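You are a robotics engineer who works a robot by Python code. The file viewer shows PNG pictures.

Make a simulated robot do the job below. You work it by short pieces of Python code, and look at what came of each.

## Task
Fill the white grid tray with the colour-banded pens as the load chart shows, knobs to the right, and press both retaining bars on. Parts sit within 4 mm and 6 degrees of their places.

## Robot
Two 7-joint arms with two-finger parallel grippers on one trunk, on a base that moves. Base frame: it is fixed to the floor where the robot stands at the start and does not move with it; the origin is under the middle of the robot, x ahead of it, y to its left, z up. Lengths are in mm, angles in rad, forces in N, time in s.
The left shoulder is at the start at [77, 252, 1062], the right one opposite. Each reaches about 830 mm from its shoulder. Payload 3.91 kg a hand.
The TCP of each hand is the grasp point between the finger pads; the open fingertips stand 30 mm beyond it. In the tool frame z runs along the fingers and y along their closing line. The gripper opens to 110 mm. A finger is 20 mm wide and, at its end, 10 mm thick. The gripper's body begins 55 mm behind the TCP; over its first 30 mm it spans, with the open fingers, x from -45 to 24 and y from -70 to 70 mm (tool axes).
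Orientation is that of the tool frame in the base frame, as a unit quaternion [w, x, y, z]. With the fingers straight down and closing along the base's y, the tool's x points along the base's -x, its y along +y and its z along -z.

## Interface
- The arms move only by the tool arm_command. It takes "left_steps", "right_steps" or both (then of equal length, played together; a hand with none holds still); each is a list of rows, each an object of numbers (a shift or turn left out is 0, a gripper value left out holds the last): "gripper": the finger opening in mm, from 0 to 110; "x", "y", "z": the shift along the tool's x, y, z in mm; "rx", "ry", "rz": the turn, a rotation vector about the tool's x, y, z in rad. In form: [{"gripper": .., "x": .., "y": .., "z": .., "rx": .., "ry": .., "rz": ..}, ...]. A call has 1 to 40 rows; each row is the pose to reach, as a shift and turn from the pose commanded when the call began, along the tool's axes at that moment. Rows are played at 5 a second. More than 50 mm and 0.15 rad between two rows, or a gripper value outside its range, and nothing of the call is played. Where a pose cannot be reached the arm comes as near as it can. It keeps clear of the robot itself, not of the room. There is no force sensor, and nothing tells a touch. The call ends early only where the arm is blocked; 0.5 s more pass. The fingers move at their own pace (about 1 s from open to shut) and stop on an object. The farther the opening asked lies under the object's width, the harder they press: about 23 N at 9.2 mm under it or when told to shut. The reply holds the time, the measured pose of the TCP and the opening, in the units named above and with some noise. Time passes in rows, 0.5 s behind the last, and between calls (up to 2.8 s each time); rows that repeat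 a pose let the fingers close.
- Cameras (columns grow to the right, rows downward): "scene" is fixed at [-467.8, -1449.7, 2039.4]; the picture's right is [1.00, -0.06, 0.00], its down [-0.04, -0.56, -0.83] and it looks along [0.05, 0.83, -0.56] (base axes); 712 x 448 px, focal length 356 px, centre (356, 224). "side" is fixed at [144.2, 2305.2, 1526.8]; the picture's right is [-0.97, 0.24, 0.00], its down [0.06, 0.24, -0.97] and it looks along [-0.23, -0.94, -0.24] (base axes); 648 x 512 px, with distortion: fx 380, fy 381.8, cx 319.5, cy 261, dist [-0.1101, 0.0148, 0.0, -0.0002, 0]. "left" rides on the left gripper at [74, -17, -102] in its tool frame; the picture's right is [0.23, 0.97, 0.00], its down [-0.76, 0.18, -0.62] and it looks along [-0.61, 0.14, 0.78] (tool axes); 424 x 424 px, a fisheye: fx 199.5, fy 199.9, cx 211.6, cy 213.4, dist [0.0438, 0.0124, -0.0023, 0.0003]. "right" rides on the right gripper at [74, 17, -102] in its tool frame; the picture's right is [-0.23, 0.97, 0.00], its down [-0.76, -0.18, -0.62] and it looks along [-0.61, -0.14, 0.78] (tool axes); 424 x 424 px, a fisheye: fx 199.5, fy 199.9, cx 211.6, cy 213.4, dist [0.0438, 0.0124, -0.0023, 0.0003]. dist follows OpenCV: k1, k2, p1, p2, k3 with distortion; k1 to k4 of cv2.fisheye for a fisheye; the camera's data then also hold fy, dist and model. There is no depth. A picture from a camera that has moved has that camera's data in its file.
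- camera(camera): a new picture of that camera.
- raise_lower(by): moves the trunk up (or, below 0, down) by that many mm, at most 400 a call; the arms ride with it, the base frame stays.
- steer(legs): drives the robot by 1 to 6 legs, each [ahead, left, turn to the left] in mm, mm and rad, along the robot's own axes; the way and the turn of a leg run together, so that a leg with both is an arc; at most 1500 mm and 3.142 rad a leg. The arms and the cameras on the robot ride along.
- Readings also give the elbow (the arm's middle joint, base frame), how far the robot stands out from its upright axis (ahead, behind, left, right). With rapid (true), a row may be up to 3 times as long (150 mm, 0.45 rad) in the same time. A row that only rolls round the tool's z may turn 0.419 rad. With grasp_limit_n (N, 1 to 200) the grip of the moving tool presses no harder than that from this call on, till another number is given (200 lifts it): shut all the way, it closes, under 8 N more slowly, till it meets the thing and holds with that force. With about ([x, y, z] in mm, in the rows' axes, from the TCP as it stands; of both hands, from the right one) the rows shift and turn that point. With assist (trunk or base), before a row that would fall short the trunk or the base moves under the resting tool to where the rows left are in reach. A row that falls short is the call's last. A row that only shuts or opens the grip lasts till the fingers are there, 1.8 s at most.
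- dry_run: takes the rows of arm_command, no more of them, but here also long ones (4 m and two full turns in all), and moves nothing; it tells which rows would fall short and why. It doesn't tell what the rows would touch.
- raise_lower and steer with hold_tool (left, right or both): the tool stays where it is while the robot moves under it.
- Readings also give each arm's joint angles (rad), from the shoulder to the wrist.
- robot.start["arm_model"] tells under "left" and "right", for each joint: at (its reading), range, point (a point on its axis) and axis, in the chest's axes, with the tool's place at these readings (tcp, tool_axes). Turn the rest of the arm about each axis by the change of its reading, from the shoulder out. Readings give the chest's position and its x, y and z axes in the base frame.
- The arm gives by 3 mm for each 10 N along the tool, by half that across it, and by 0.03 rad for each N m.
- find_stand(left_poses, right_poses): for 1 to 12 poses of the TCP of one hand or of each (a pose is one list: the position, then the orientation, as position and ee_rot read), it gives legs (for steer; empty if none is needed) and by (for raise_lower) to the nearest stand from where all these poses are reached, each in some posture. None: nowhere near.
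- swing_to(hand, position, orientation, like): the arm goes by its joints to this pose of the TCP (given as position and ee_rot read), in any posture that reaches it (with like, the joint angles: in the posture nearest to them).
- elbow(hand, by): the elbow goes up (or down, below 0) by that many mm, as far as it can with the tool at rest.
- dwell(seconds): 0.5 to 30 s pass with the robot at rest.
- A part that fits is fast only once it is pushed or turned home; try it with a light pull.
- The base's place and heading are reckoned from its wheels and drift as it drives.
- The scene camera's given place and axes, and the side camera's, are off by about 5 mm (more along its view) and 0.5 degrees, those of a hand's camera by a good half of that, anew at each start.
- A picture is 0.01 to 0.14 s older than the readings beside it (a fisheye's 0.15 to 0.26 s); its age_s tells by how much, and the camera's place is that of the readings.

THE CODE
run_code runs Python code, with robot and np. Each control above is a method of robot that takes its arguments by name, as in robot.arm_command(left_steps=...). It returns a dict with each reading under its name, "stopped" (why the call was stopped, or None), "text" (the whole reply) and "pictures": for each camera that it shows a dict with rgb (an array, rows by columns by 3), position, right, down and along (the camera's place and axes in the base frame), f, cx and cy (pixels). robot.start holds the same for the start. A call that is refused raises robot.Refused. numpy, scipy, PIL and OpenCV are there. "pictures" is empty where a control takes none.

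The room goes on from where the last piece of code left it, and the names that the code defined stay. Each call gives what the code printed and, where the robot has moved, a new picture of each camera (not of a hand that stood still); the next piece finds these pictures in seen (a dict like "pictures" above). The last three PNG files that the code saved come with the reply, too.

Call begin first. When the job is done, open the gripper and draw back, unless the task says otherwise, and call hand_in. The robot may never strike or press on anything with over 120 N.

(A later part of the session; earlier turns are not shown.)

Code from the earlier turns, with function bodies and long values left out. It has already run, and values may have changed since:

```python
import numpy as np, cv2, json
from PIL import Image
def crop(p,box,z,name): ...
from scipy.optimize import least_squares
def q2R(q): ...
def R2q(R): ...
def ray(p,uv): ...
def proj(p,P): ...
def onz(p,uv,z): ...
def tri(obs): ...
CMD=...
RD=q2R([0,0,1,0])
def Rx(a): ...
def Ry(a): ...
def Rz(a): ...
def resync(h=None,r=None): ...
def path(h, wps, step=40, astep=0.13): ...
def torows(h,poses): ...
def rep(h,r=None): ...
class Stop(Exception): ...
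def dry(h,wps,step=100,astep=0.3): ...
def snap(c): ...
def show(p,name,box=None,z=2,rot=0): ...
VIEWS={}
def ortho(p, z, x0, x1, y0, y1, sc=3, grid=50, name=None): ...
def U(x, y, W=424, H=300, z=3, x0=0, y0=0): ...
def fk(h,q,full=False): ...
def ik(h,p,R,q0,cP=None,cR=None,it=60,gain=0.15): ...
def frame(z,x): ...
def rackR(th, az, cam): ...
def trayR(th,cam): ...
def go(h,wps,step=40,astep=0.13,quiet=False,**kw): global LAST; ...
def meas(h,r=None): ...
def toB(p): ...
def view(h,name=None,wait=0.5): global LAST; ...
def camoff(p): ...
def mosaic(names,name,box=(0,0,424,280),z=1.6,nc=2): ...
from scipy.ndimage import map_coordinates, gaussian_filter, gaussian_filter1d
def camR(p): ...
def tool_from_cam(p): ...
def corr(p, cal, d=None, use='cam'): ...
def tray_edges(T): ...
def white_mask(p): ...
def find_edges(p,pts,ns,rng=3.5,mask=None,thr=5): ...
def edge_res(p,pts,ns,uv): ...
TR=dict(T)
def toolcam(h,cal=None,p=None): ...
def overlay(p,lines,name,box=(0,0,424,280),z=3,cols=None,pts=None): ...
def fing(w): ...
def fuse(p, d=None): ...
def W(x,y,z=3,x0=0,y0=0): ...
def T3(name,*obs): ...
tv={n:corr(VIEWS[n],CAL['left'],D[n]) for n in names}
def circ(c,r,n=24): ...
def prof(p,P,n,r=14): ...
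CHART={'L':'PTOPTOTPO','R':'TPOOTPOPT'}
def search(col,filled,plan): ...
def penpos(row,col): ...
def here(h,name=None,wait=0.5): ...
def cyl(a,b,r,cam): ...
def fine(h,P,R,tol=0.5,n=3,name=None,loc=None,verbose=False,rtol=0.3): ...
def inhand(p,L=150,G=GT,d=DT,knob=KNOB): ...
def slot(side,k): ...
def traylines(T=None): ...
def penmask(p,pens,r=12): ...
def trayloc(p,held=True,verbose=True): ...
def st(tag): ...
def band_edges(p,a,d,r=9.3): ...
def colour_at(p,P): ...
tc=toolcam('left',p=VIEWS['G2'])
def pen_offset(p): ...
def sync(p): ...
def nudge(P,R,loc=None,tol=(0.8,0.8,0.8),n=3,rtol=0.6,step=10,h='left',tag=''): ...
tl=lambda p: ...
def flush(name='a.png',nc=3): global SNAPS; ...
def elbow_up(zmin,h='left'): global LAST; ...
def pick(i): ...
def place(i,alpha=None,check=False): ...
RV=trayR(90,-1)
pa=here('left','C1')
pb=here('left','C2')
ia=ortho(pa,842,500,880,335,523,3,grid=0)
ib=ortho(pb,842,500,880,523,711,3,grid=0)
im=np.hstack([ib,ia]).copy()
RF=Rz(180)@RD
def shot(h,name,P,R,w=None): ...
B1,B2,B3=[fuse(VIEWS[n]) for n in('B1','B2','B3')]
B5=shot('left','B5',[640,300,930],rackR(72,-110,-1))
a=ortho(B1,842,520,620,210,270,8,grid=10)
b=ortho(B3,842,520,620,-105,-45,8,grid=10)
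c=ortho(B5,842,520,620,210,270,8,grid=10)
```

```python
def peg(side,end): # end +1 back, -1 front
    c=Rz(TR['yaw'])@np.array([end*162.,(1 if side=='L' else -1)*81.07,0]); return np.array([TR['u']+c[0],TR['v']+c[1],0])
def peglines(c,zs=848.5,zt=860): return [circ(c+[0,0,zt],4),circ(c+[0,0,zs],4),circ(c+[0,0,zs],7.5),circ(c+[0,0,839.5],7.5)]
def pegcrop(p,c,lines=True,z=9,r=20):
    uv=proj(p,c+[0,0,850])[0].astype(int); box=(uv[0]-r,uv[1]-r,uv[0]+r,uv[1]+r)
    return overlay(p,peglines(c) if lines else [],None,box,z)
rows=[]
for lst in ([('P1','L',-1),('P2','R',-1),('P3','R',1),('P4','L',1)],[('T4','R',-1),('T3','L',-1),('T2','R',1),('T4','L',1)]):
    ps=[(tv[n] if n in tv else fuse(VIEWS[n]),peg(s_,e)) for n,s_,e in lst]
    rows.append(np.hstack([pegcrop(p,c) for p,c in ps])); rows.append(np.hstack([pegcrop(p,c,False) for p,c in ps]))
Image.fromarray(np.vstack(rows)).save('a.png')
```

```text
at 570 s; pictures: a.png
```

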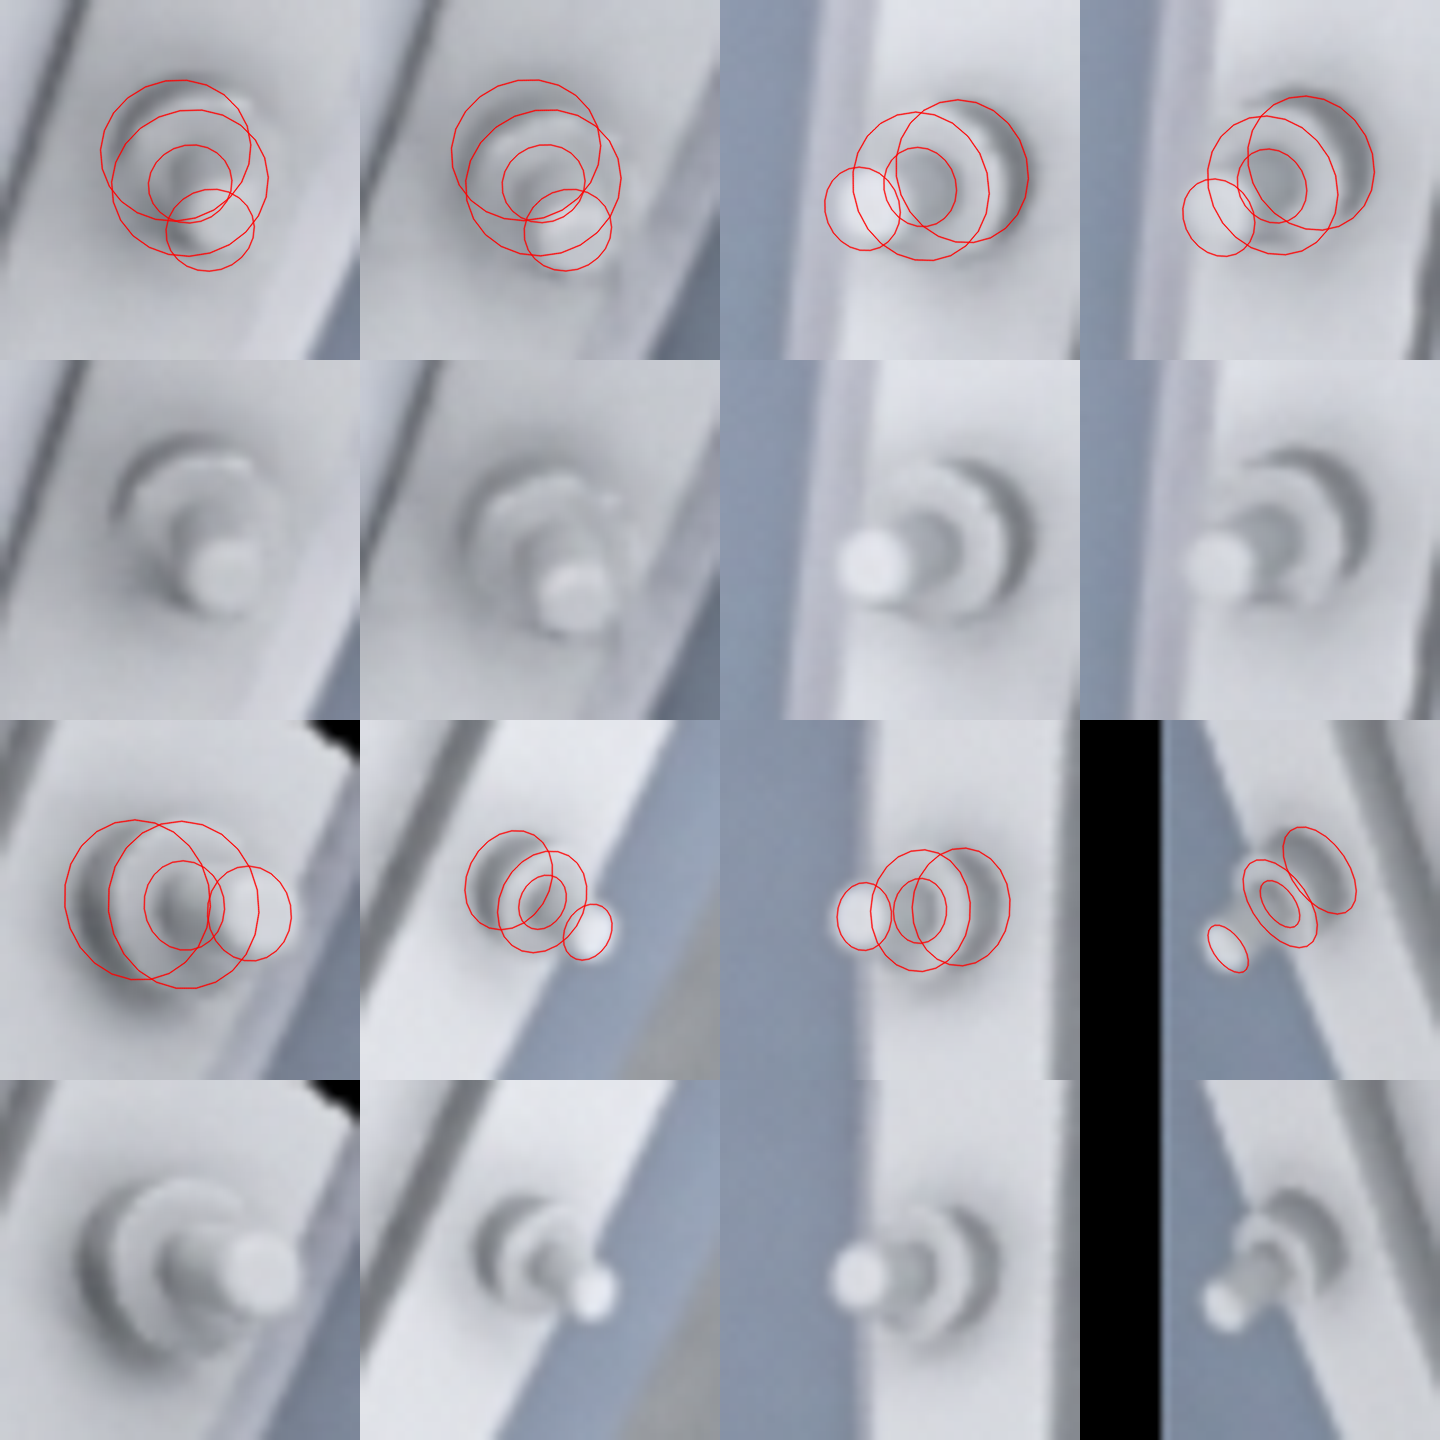

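```python
def patch(p,O,ex,ey,xs,ys):
    S=O+xs[:,None,None]*ex+ys[None,:,None]*ey; uv=proj(p,S.reshape(-1,3)).reshape(len(xs),len(ys),2).astype(np.float32)
    return cv2.remap(p['rgb'].astype(np.float32),uv[...,0],uv[...,1],cv2.INTER_CUBIC),uv
def hole_at(p,H,ex=np.array([1.,0,0]),ey=np.array([0,1.,0])):
    H=np.array(H,float); rs=np.arange(2,8,0.05); im=p['rgb'].astype(float); ch=im[...,2]-0.8*im[...,0]
    # coarse
    xs=np.arange(-5,5.01,0.25); a=np.linspace(0,2*np.pi,24,endpoint=False); best=None
    g=np.arange(-14,14.01,0.25); I,_=patch(p,H,ex,ey,g,g); C=I[...,2]-0.8*I[...,0]
    rr=np.hypot(*np.meshgrid(np.arange(-7,7.01,.25),np.arange(-7,7.01,.25))); Tm=(rr>4.65).astype(np.float32)*(rr<7); M=(rr<7).astype(np.float32)
    Tm=(Tm-Tm[M>0].mean())*M; sc=cv2.matchTemplate(C.astype(np.float32),Tm,cv2.TM_CCORR); i,j=np.unravel_index(sc.argmax(),sc.shape)
    H=H+(i*.25-7)*ex+(j*.25-7)*ey
    for it in range(2):
        pts=[]
        for t in a:
            d=np.cos(t)*ex+np.sin(t)*ey; uv=proj(p,H+rs[:,None]*d); v=map_coordinates(ch,[uv[:,1],uv[:,0]],order=3)
            gg=np.gradient(gaussian_filter1d(v,4)); w=(rs>3.2)&(rs<6.2); r=rs[w][gg[w].argmax()]; pts.append([r*np.cos(t),r*np.sin(t)])
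        pts=np.array(pts); r=least_squares(lambda x:np.hypot(*(pts-x[:2]).T)-x[2],[0,0,4.6],loss='soft_l1',f_scale=0.2)
        H=H+r.x[0]*ex+r.x[1]*ey
    return H,r.x[2],np.abs(r.fun).mean()
def bar_line(p,O,ex,ey,xs):
    ys=np.arange(-18,18.01,0.1); I,uv=patch(p,O,ex,ey,np.array(xs,float),ys); C=I[...,2]-I[...,0]
    g=np.gradient(gaussian_filter1d(C,4,axis=1),axis=1); lo=ys[g.argmax(1)]; hi=ys[g.argmin(1)]
    ok=(np.abs(hi-lo-20.3)<2.5); xs=np.array(xs,float)[ok]; c=((lo+hi)/2)[ok]; w=(hi-lo)[ok]
    r=least_squares(lambda x:x[0]+x[1]*xs-c,[0,0],loss='soft_l1',f_scale=0.15)
    rw=least_squares(lambda x:x[0]+x[1]*xs-w,[20,0],loss='soft_l1',f_scale=0.15)
    return r.x[0],np.degrees(r.x[1]),rw.x,int(ok.sum()),np.abs(r.fun).mean()
HB={}
for nm,(h1,h2) in {'near':((544.2,244.7),(542.7,-79)),'far':((609.3,245.8),(595,-77.5))}.items():
    a=hole_at(B1,[*h1,842]); b=hole_at(B3,[*h2,842]); HB[nm]=(a[0],b[0]); print(nm,a,b,np.linalg.norm(a[0]-b[0]))
XH=100.
def bar_grasp(nm):
    a,b=HB[nm]; ex=(b-a)/np.linalg.norm(b-a); R=frame([0,0,-1],ex); P=b-XH*ex; P[2]=865; return P,R
Pb,Rb=bar_grasp('near'); print(Pb,proj(tc,[[XH,0,23]]))
go('left',[([640,380,1000],trayR(125,-1),36),([570,250,980],RV),(Pb+[0,0,60],Rb),(Pb+[0,0,22],Rb)],quiet=True)
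p=nudge(Pb+[0,0,22],Rb,tol=(1.5,1.5,1.5),rtol=0.35)
print(hole_at(p,HB['near'][1])); print(bar_line(p,np.r_[Pb[:2],842],Rb[:,0],Rb[:,1],np.arange(-70,92,3)))
overlay(p,[circ(HB['near'][1],4.65)],'a.png',(100,0,360,260),4);
```

```text
near (array([544.16, 244.57, 842.  ]), np.float64(4.20111301059367), np.float64(0.2004309928401912)) (array([543.61, -79.31, 842.  ]), np.float64(3.7136823400338774), np.float64(0.3170072524720873)) 323.8801873041605
far (array([609.35, 245.66, 842.  ]), np.float64(4.283682183456653), np.float64(0.06227732802690533)) (array([594.95, -77.69, 842.  ]), np.float64(4.2292481888982705), np.float64(0.0974845656820858)) 323.6737266122613
[543.78  20.69 865.  ] [[251.35  34.39]]
    1 e [-0.29 -0.4  -0.28] er [-0.29  0.31  0.32] elbow z 1058.1
(array([543.46, -79.25, 842.  ]), np.float64(4.357689308775059), np.float64(0.06941403074809811))
(np.float64(0.0589284070259693), np.float64(0.03844713015782689), array([20.69,  0.  ]), 54, np.float64(0.054157115185572126))
at 575 s; pictures: scene, left, side, a.png
```

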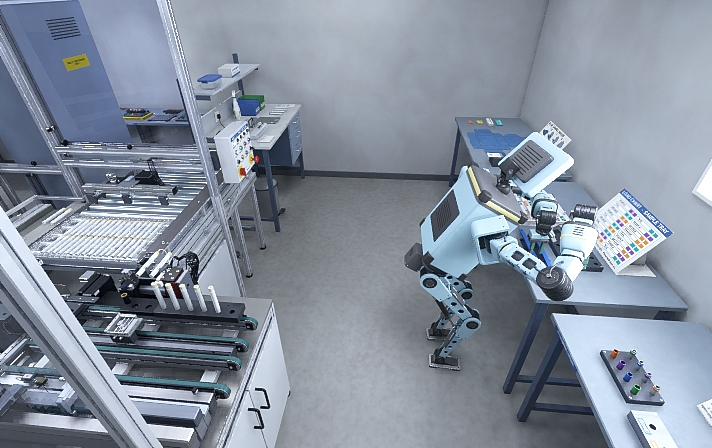

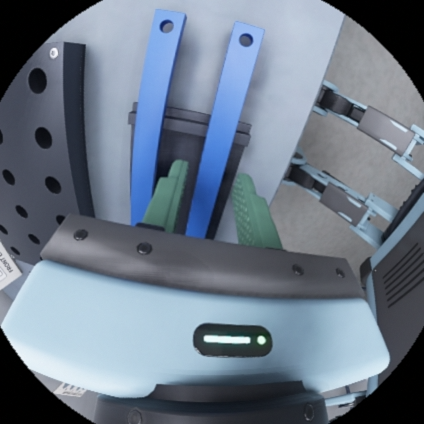

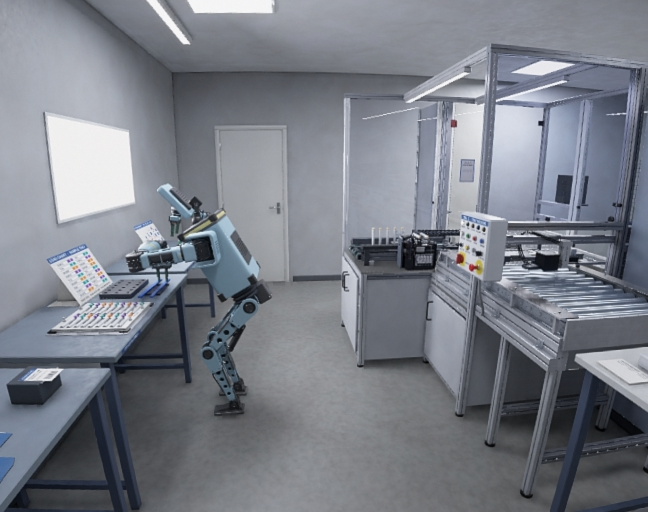

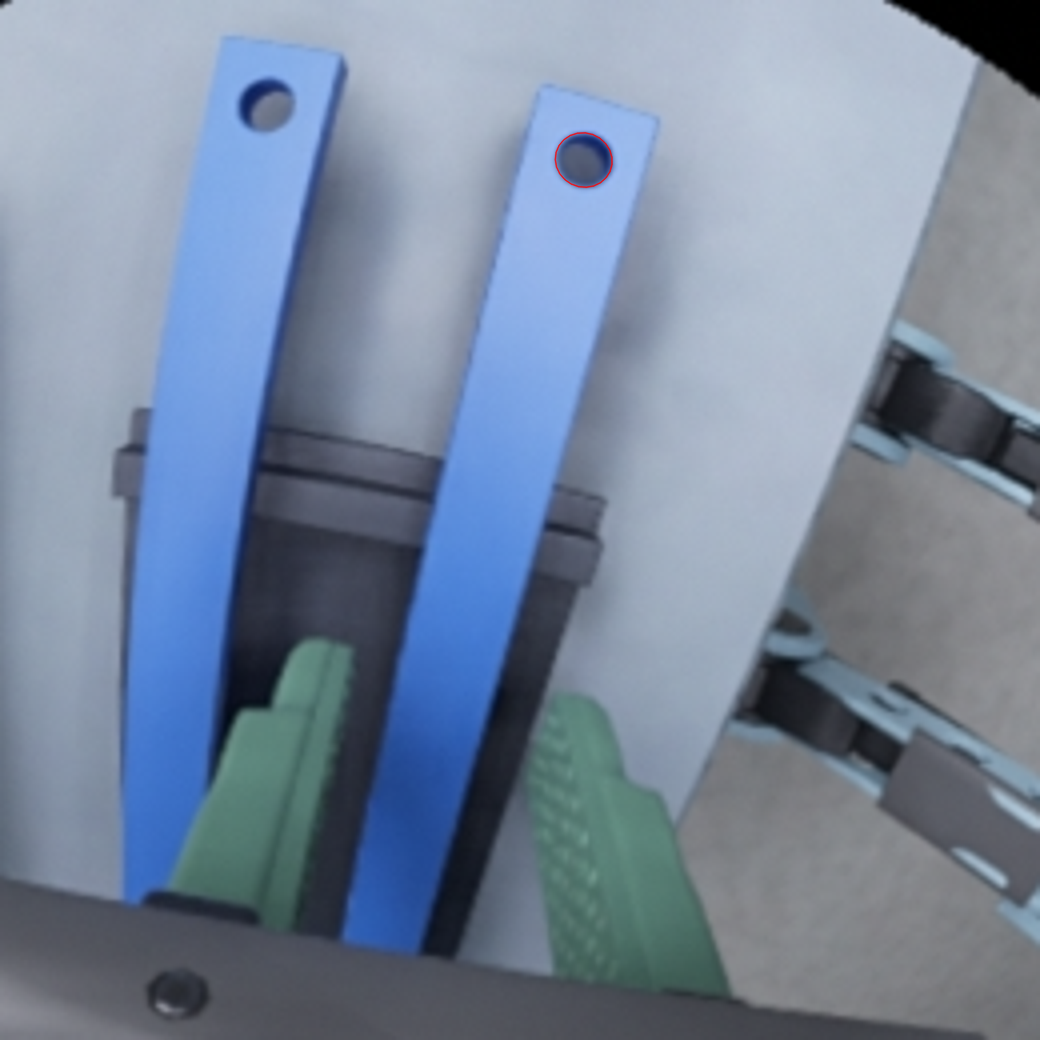

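```python
def hole_at(p,H,ex=np.array([1.,0,0]),ey=np.array([0,1.,0])):
    H=np.array(H,float); rs=np.arange(2,8,0.05); im=p['rgb'].astype(float); ch=im[...,2]
    a=np.linspace(0,2*np.pi,24,endpoint=False)
    g=np.arange(-12,12.01,0.25); I,_=patch(p,H,ex,ey,g,g); C=I[...,2]
    rr=np.hypot(*np.meshgrid(np.arange(-7,7.01,.25),np.arange(-7,7.01,.25))); Tm=(rr>4.5).astype(np.float32)*(rr<7); M=(rr<7).astype(np.float32)
    Tm=(Tm-Tm[M>0].mean())*M; sc=cv2.matchTemplate(C.astype(np.float32),Tm.astype(np.float32),cv2.TM_CCORR); i,j=np.unravel_index(sc.argmax(),sc.shape)
    H=H+(i*.25-5)*ex+(j*.25-5)*ey
    for it in range(2):
        pts=[]
        for t in a:
            d=np.cos(t)*ex+np.sin(t)*ey; uv=proj(p,H+rs[:,None]*d); v=map_coordinates(ch,[uv[:,1],uv[:,0]],order=3)
            gg=np.gradient(gaussian_filter1d(v,4)); w=(rs>3.4)&(rs<6.0); r=rs[w][gg[w].argmax()]; pts.append([r*np.cos(t),r*np.sin(t)])
        pts=np.array(pts); r=least_squares(lambda x:np.hypot(*(pts-x[:2]).T)-x[2],[0,0,4.6],loss='soft_l1',f_scale=0.2)
        H=H+r.x[0]*ex+r.x[1]*ey
    return H,round(float(r.x[2]),2),round(float(np.abs(r.fun).mean()),2)
EX,EY=np.eye(3)[:2]
XS=np.r_[np.arange(-70,-34,2),np.arange(22,92,2)]
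def bar_inhand(p,z=23.):
    t=toolcam('left',p=p); H=hole_at(t,[XH,0,z],EX,EY); L=bar_line(t,np.array([0,0,z]),EX,EY,XS)
    print('   hole',H,'line y0 %.2f yaw %.2f width %.2f slope %.4f n %d res %.2f'%(L[0],L[1],L[2][0],L[2][1],L[3],L[4]),'w',p['w']); return H[0],L
go('left',[(Pb,None)],step=8,quiet=True)
p=nudge(Pb,Rb,tol=(1,1.5,0.7),rtol=0.6); print(p['tool'][0]); bar_inhand(p)
go('left',[(None,None,0)],quiet=True); p=here('left','bar0'); sync(p); bar_inhand(p)
go('left',[(CMD['left'][0]+[0,0,12],None)],step=4,quiet=True); p=here('left','bar1'); sync(p); bar_inhand(p)
p=here('left','bar2',wait=4); bar_inhand(p)
mosaic(['bar0','bar2'],'a.png',(130,0,330,260),3)
```

```text
2 e [ 0.12  0.65 -0.19] er [-0.27  0.33  0.3 ] elbow z 1048.3
[543.66  20.04 865.19]
   hole (array([99.6 , -0.76, 23.  ]), 4.64, 0.03) line y0 -0.41 yaw -0.21 width 20.60 slope 0.0019 n 48 res 0.16 w 35.8
   hole (array([99.57, -0.29, 23.  ]), 4.64, 0.04) line y0 -0.10 yaw -0.15 width 20.54 slope 0.0038 n 35 res 0.04 w 19.3
   hole (array([99.42, -0.34, 23.  ]), 4.79, 0.08) line y0 -0.10 yaw -0.17 width 20.71 slope 0.0017 n 37 res 0.11 w 19.3
   hole (array([99.42, -0.28, 23.  ]), 4.74, 0.08) line y0 -0.04 yaw -0.16 width 20.40 slope 0.0075 n 36 res 0.07 w 19.3
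at 585 s; pictures: scene, left, side, a.png
```

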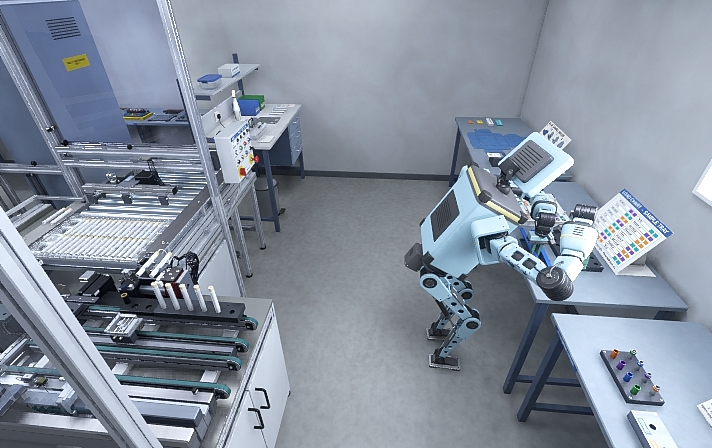

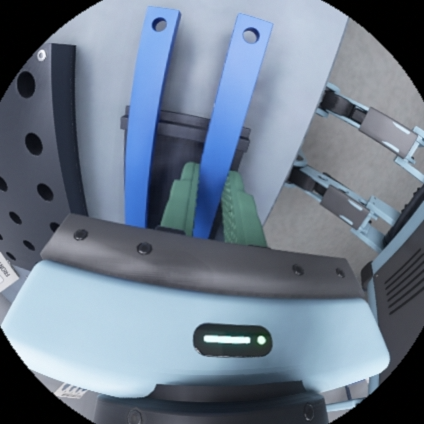

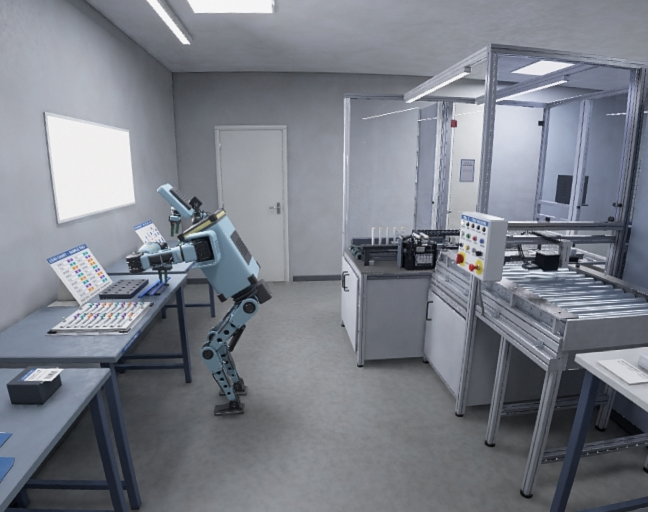

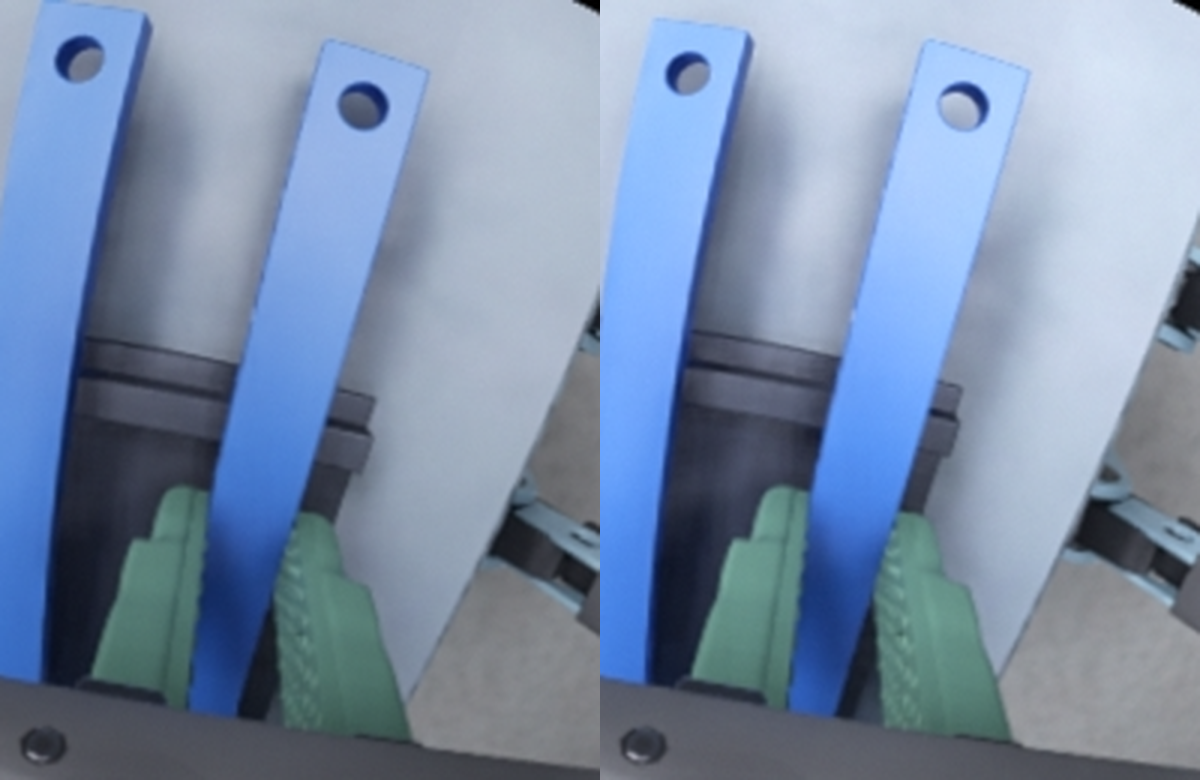

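```python
HT,LN=bar_inhand(p)
RFb=Rz(TR['yaw'])@RF@Rz(-LN[1])     # bar along the peg line
print((RFb@np.array([np.cos(np.radians(LN[1])),np.sin(np.radians(LN[1])),0])).round(5).tolist())
def bar_tcp(side,zunder,R=None,back=None):
    R=RFb if R is None else R; c=(peg(side,1) if back is None else back).copy(); c[2]=zunder+8; return c-R@HT
Pt=bar_tcp('L',880); print(Pt)
w=[(CMD['left'][0]+[0,0,65],None),([680,300,950],Rz(35)@RV),(Pt+[0,-60,35],RFb),(Pt+[0,-24,0],RFb)]
r=dry('left',w+[(bar_tcp('L',845),RFb)],step=60,astep=0.2)
if 'every row' in r['text']:
    go('left',w,step=25,astep=0.08); p=here('left','bar3'); sync(p); bar_inhand(p)
resync('right')
Rw=frame([0.05,0.78,-0.62],[-1,0,0])
wr=[([590,-150,1140],frame([0.25,0.4,-0.85],[-1,0,0])),([580,150,1070],frame([0.2,0.8,-0.5],[-1,0,0])),([560,440,985],Rw)]
dry('right',wr)
```

```text
hole (array([99.42, -0.28, 23.  ]), 4.74, 0.08) line y0 -0.04 yaw -0.16 width 20.40 slope 0.0075 n 36 res 0.07 w 19.3
[1.0, -0.00154, 0.0]
[751.59 603.82 911.  ]
every row is in reach
left pos [749.24 579.65 905.5 ] err [-2.35 -0.18 -5.5 ] rerr [-0.02  0.23  0.1 ] w 19.3 q [ 1.96  1.02 -1.35  1.01 -1.69  1.63 -0.02] elb [523.1, 472.8, 1081.0] stop None
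   hole (array([99.06, -0.22, 23.  ]), 5.0, 0.12) line y0 0.05 yaw -0.09 width 20.09 slope 0.0024 n 35 res 0.07 w 19.3
right hand would fall short: row 9, 10 (row 9: the arm would meet the robot's body; short by 17.0 mm and 0.017 rad; no clear posture reaches the last pose from here; it does with the base 0.0 mm ahead and 100.0 to the left; with assist the robot looks for a place from which the rows are in reach)
at 592 s; pictures: scene, left, side
```

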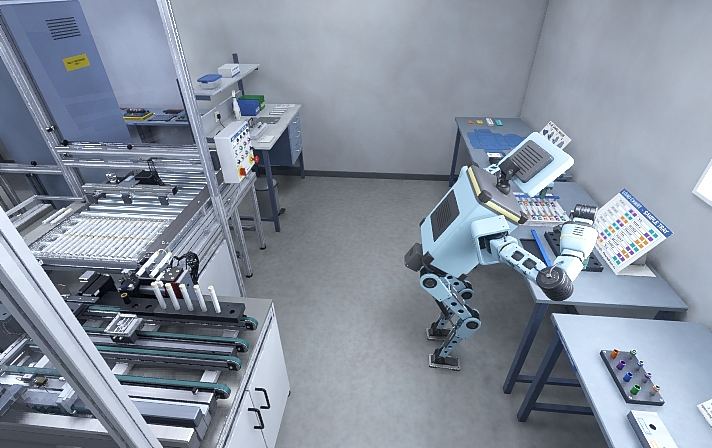

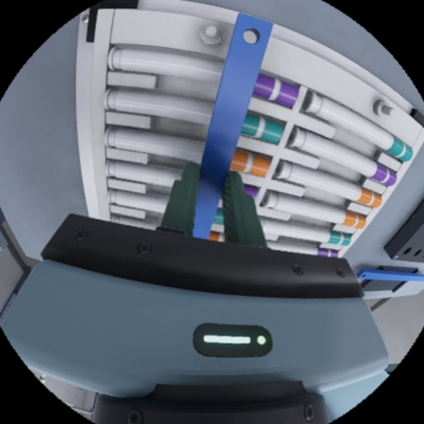

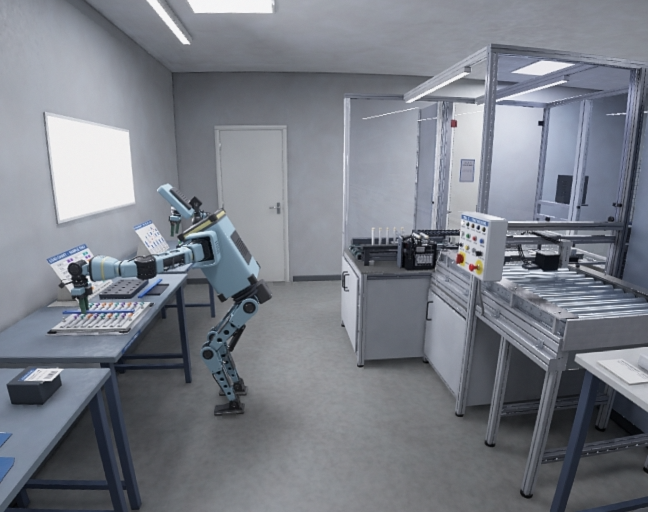

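```python
go('left',[(Pt+[0,-24,5],None)],quiet=True)
Rw=frame([0.0,0.85,-0.52],[-1,0,0])
wr=[([590,-150,1140],frame([0.25,0.4,-0.85],[-1,0,0])),([590,130,1070],frame([0.2,0.8,-0.5],[-1,0,0])),([585,330,975],Rw)]
r=dry('right',wr)
if 'every row' in r['text']:
    go('right',wr,step=30)
    pr=here('right','Rb1'); sync(pr); p=here('left'); sync(p); print(p['tool'][0])
    def barlines(p,H=None,yaw=None):
        H=HT if H is None else H; yaw=LN[1] if yaw is None else yaw
        P,R=p['tool']; Rr=R@Rz(yaw); O=P+R@H
        c=[[10.5,10,0],[10.5,-10,0],[-334.3,-10,0],[-334.3,10,0],[10.5,10,0]]
        return [np.array(c)@Rr.T+O,circ([0,0,0],4.6)@Rr.T+O,circ([-323.8,0,0],4.6)@Rr.T+O]
    overlay(pr,barlines(p)+peglines(peg('L',-1))+peglines(peg('R',-1))+peglines(peg('L',1)),'a.png',(60,0,360,260),4)
```

```text
every row is in reach
right pos [583.36 326.89 976.2 ] err [-1.64 -3.11  1.2 ] rerr [-0.35  0.39  0.09] w 109.9 q [ 1.9  -0.17 -1.46  1.45 -1.8   0.67 -1.53] elb [534.7, -225.2, 1043.3] stop None
[750.71 579.97 916.16]
at 599 s; pictures: scene, right, left, side, a.png
```

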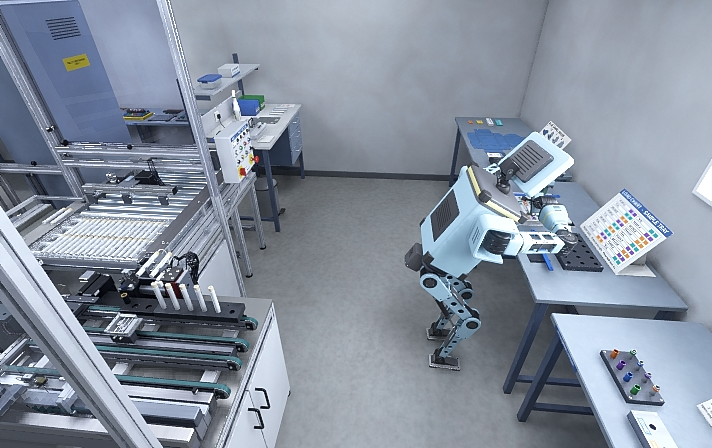

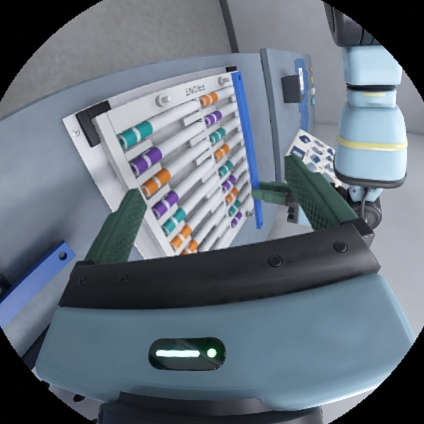

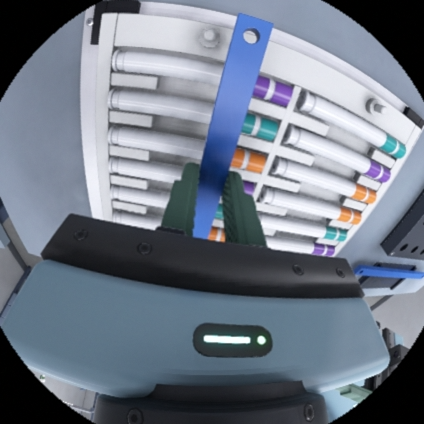

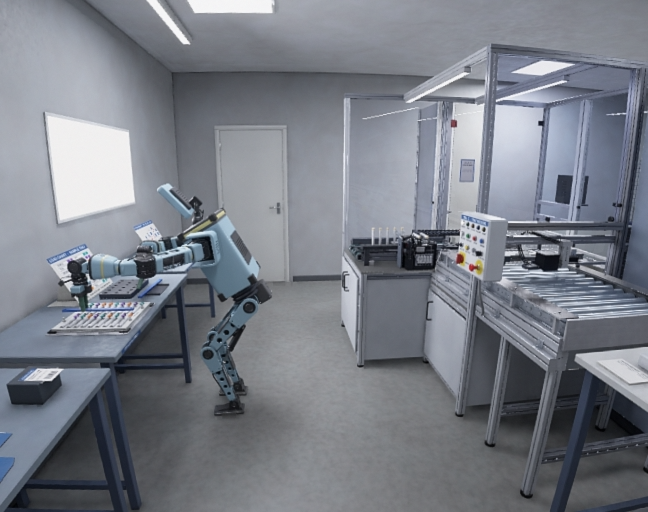

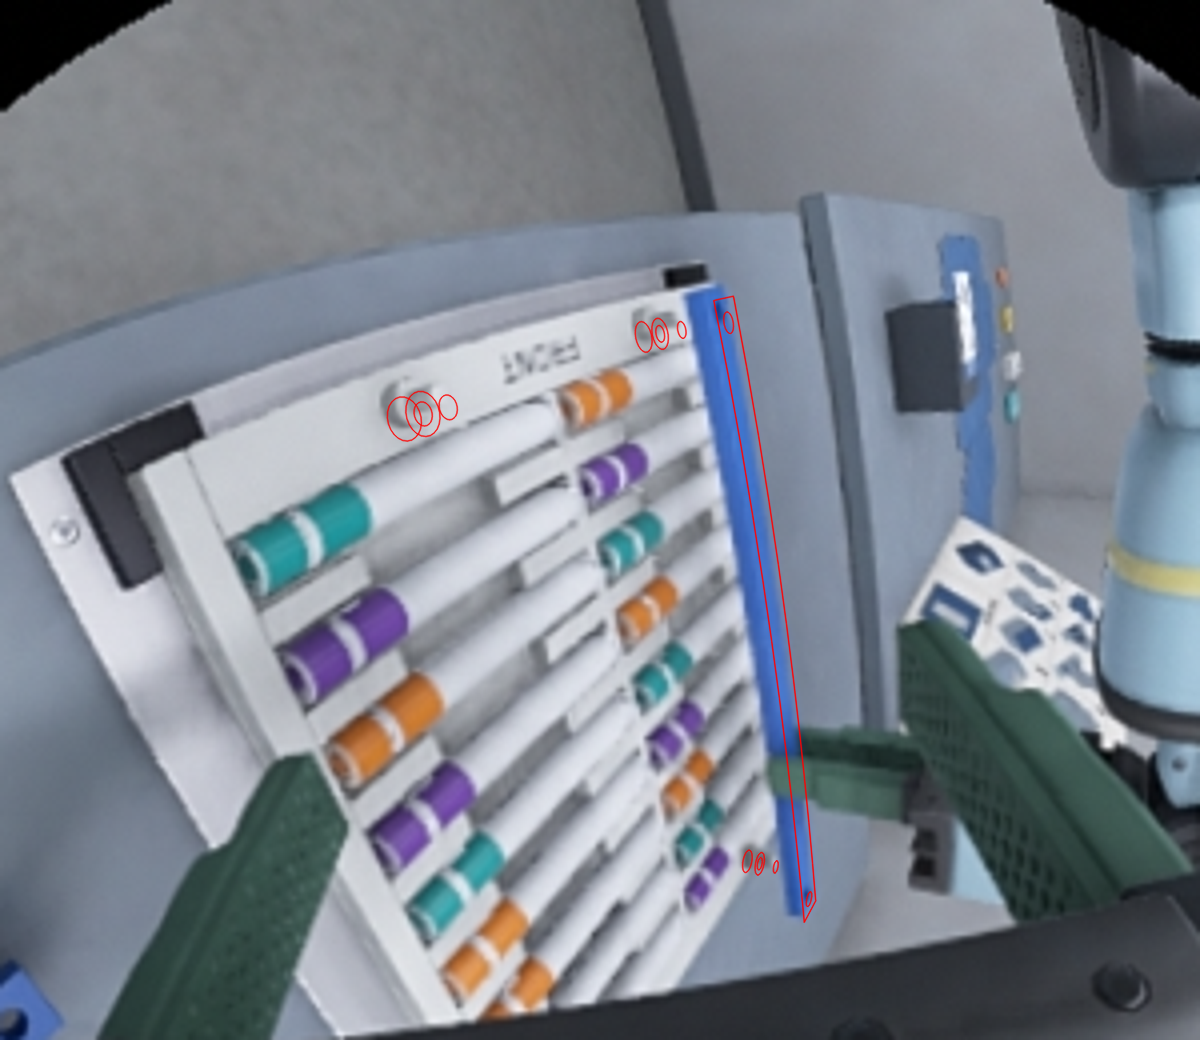

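```python
ims=[pegcrop(pr,peg('R',-1),l,12,15) for l in (0,1)]+[pegcrop(pr,peg('L',-1),l,12,15) for l in (0,1)]
ims2=[pegcrop(p,peg('L',1),l,12,15) for l in (0,1)]+[pegcrop(p,peg('R',1),l,12,15) for l in (0,1)]
Image.fromarray(np.vstack([np.hstack(ims),np.hstack(ims2)])).save('a.png')
overlay(p,traylines()+peglines(peg('L',1))+peglines(peg('R',1)),'b.png',(60,0,424,260),4);
# right camera against its own fingers
overlay(toolcam('right',p=pr),fing(109.9),'c.png',(70,130,360,270),5);
```

```text
at 599 s; pictures: a.png, b.png, c.png
```

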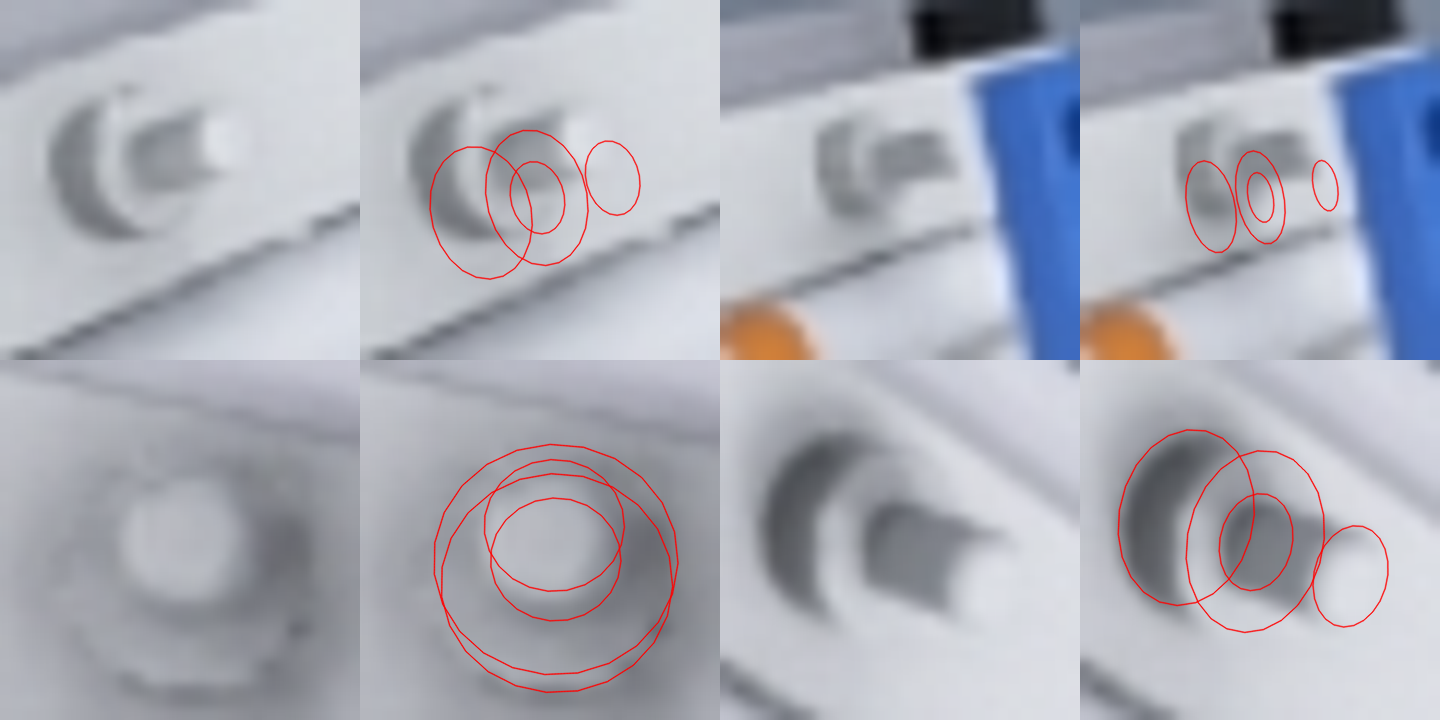

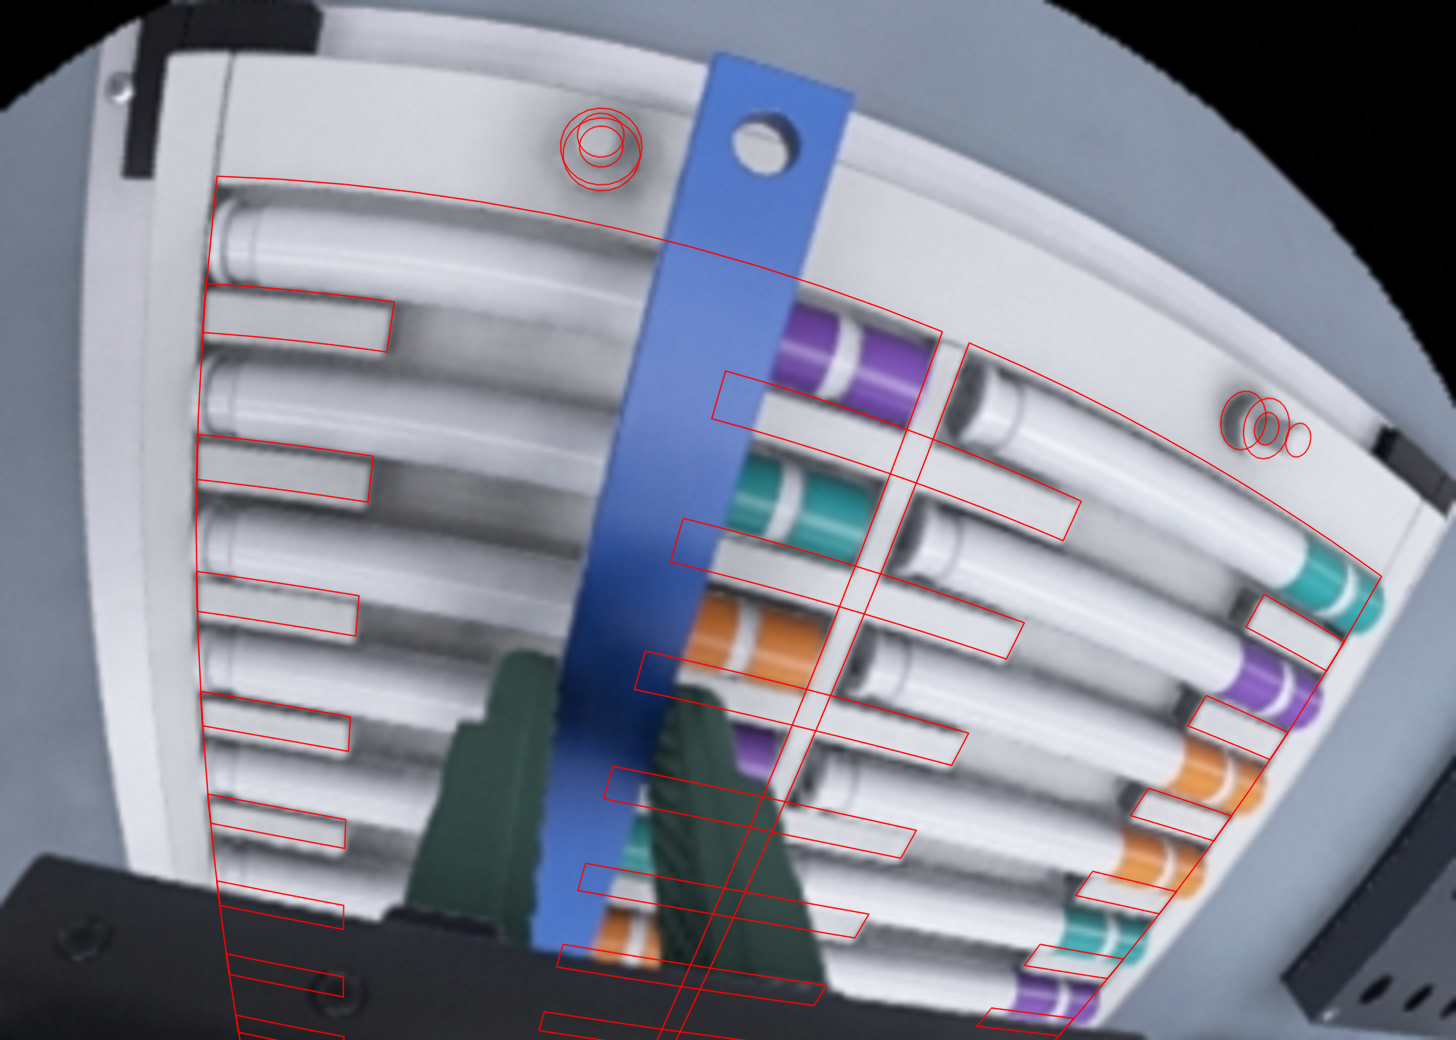

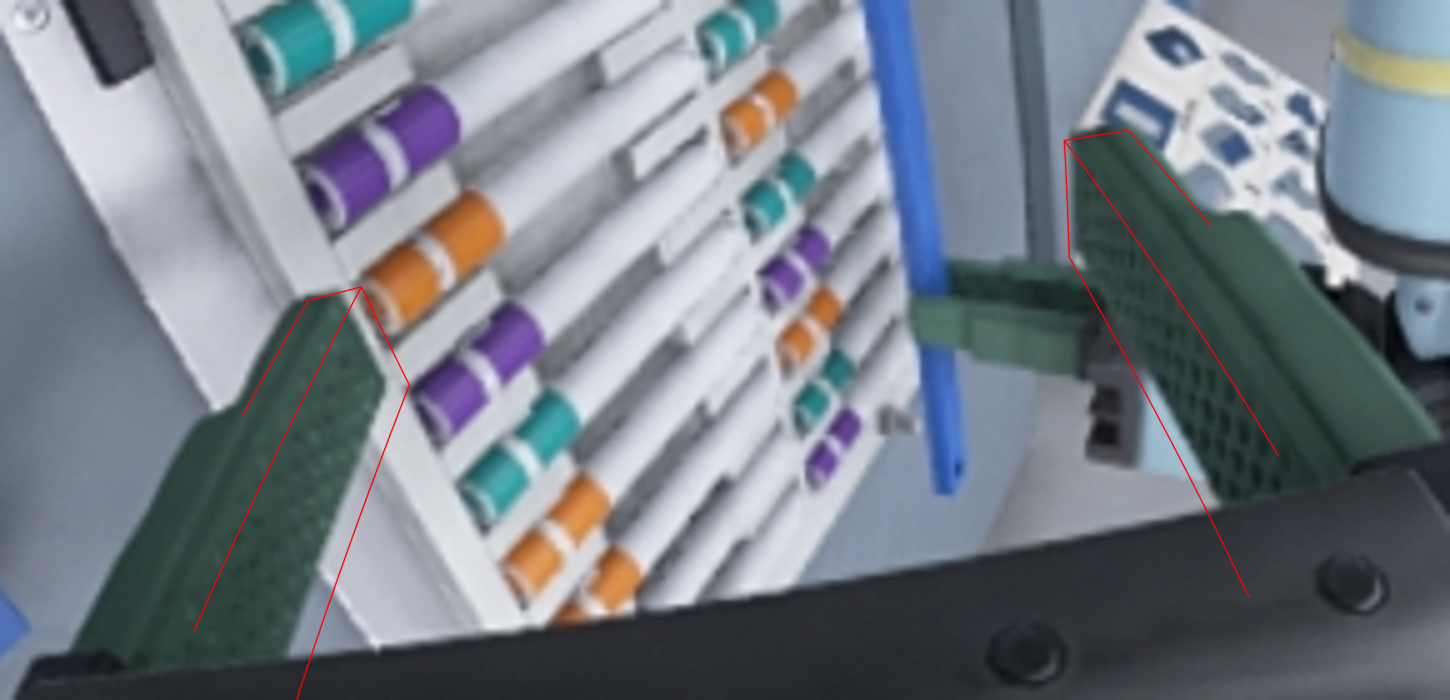

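```python
def polymask(p,pts):
    m=np.zeros((424,424),np.uint8)
    for P in pts:
        cv2.fillPoly(m,[proj(p,P).round().astype(np.int32)],1)
    return m>0
def full_loc(p,bars=(),rot=False,verbose=True,ret=False):
    im=p['rgb'].astype(float)
    blue=(im[...,2]-im[...,0]>45)&(im[...,1]>im[...,0]+12)&(im[...,2]>im[...,1]+25)
    green=(im[...,1]-im[...,0]>8)&(im[...,1]-im[...,2]>1)&(im.mean(2)<130)
    yy,xx=np.mgrid[:424,:424]
    bad=blue|green|(yy>205+(xx-60)*0.15)|(np.hypot(xx-211,yy-213)>222)
    mask=~cv2.dilate(bad.astype(np.uint8),np.ones((7,7),np.uint8)).astype(bool)
    pts,ns=tray_edges(TR)
    # drop edge points hidden by (or grazing) a pen
    keep=np.ones(len(pts),bool); C=p['position']
    for side in 'LR':
        for k in range(9):
            c=slot(side,k)
            for off in (0,0.8):
                Q=pts+off*ns; d=C-Q
                t=np.clip(((c[0]-Q[:,0])*d[:,0]+(c[2]-Q[:,2])*d[:,2])/(d[:,0]**2+d[:,2]**2),0,1); X=Q+t[:,None]*d
                keep&=~((np.hypot(X[:,0]-c[0],X[:,2]-c[2])<10.7)&(np.abs(X[:,1]-c[1])<76.5))
    pts,ns=pts[keep],ns[keep]; d=np.zeros(4)
    def sh(d):
        q=dict(p); Q=Rz(d[3]); P=p['tool'][0]
        q['position']=P+Q@(p['position']-P)+d[:3]; q['tool']=(P+d[:3],Q@p['tool'][1])
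        for k in('right','down','along'): q[k]=Q@p[k]
        return q
    for rng in (2.0,1.4,1.4):
        idx,uv,_=find_edges(sh(d),pts,ns,rng=rng,mask=mask,thr=9)
        if len(idx)<10: print('   few edges'); return p
        r=least_squares(lambda x:np.r_[edge_res(sh(x),pts[idx],ns[idx],uv)/0.4,x[:3]/1.0,x[3]/(0.2 if rot else 0.01)],d,loss='soft_l1'); d=r.x
    if verbose: print('   loc',d,'n u/v',int((np.abs(ns[idx][:,0])>.5).sum()),int((np.abs(ns[idx][:,1])>.5).sum()),'res',round(float(np.median(np.abs(r.fun))*.4),2))
    return (sh(d),pts[idx]) if ret else sh(d)
for n in ('P1','P2','P3','P4','C1','C2','bar3'): full_loc(fuse(VIEWS[n]),rot=True)
def bar_err(p,side):
    P,R=p['tool']; Rr=R@Rz(LN[1]); a=P+R@HT; b=a-323.8*Rr[:,0]
    return a-peg(side,1)-[0,0,8],b-peg(side,-1)-[0,0,8]
p=full_loc(here('left'),rot=True); sync(p); print(bar_err(p,'L'))
go('left',[(bar_tcp('L',872),RFb)],step=10,quiet=True)
p,used=full_loc(here('left'),rot=True,ret=True); sync(p); print(bar_err(p,'L'))
overlay(p,traylines(),'a.png',(60,0,424,260),4,pts=used);
```

```text
loc [ 0.63  1.61 -1.42 -0.01] n u/v 41 25 res 0.25
   loc [ 0.5  -0.18 -2.07  0.05] n u/v 67 39 res 0.26
   loc [ 1.75  0.61 -0.79  0.04] n u/v 66 42 res 0.16
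   loc [ 1.37  1.43 -1.99  0.03] n u/v 54 40 res 0.2
   loc [ 1.22 -0.46 -2.1   0.02] n u/v 86 62 res 0.15
   loc [ 0.61  0.75 -2.03  0.12] n u/v 76 55 res 0.16
   loc [ 0.95 -0.11 -1.93  0.08] n u/v 69 34 res 0.18
   loc [ 1.45 -0.39 -1.34 -0.06] n u/v 72 38 res 0.2
(array([  0.38, -24.  , 883.07]), array([  0.59, -24.65, 885.68]))
   loc [ 1.15  0.46 -1.79  0.01] n u/v 72 38 res 0.14
(array([ -0.57,  -0.77, 871.56]), array([ -0.37,  -1.35, 871.07]))
at 601 s; pictures: scene, left, side, a.png
```

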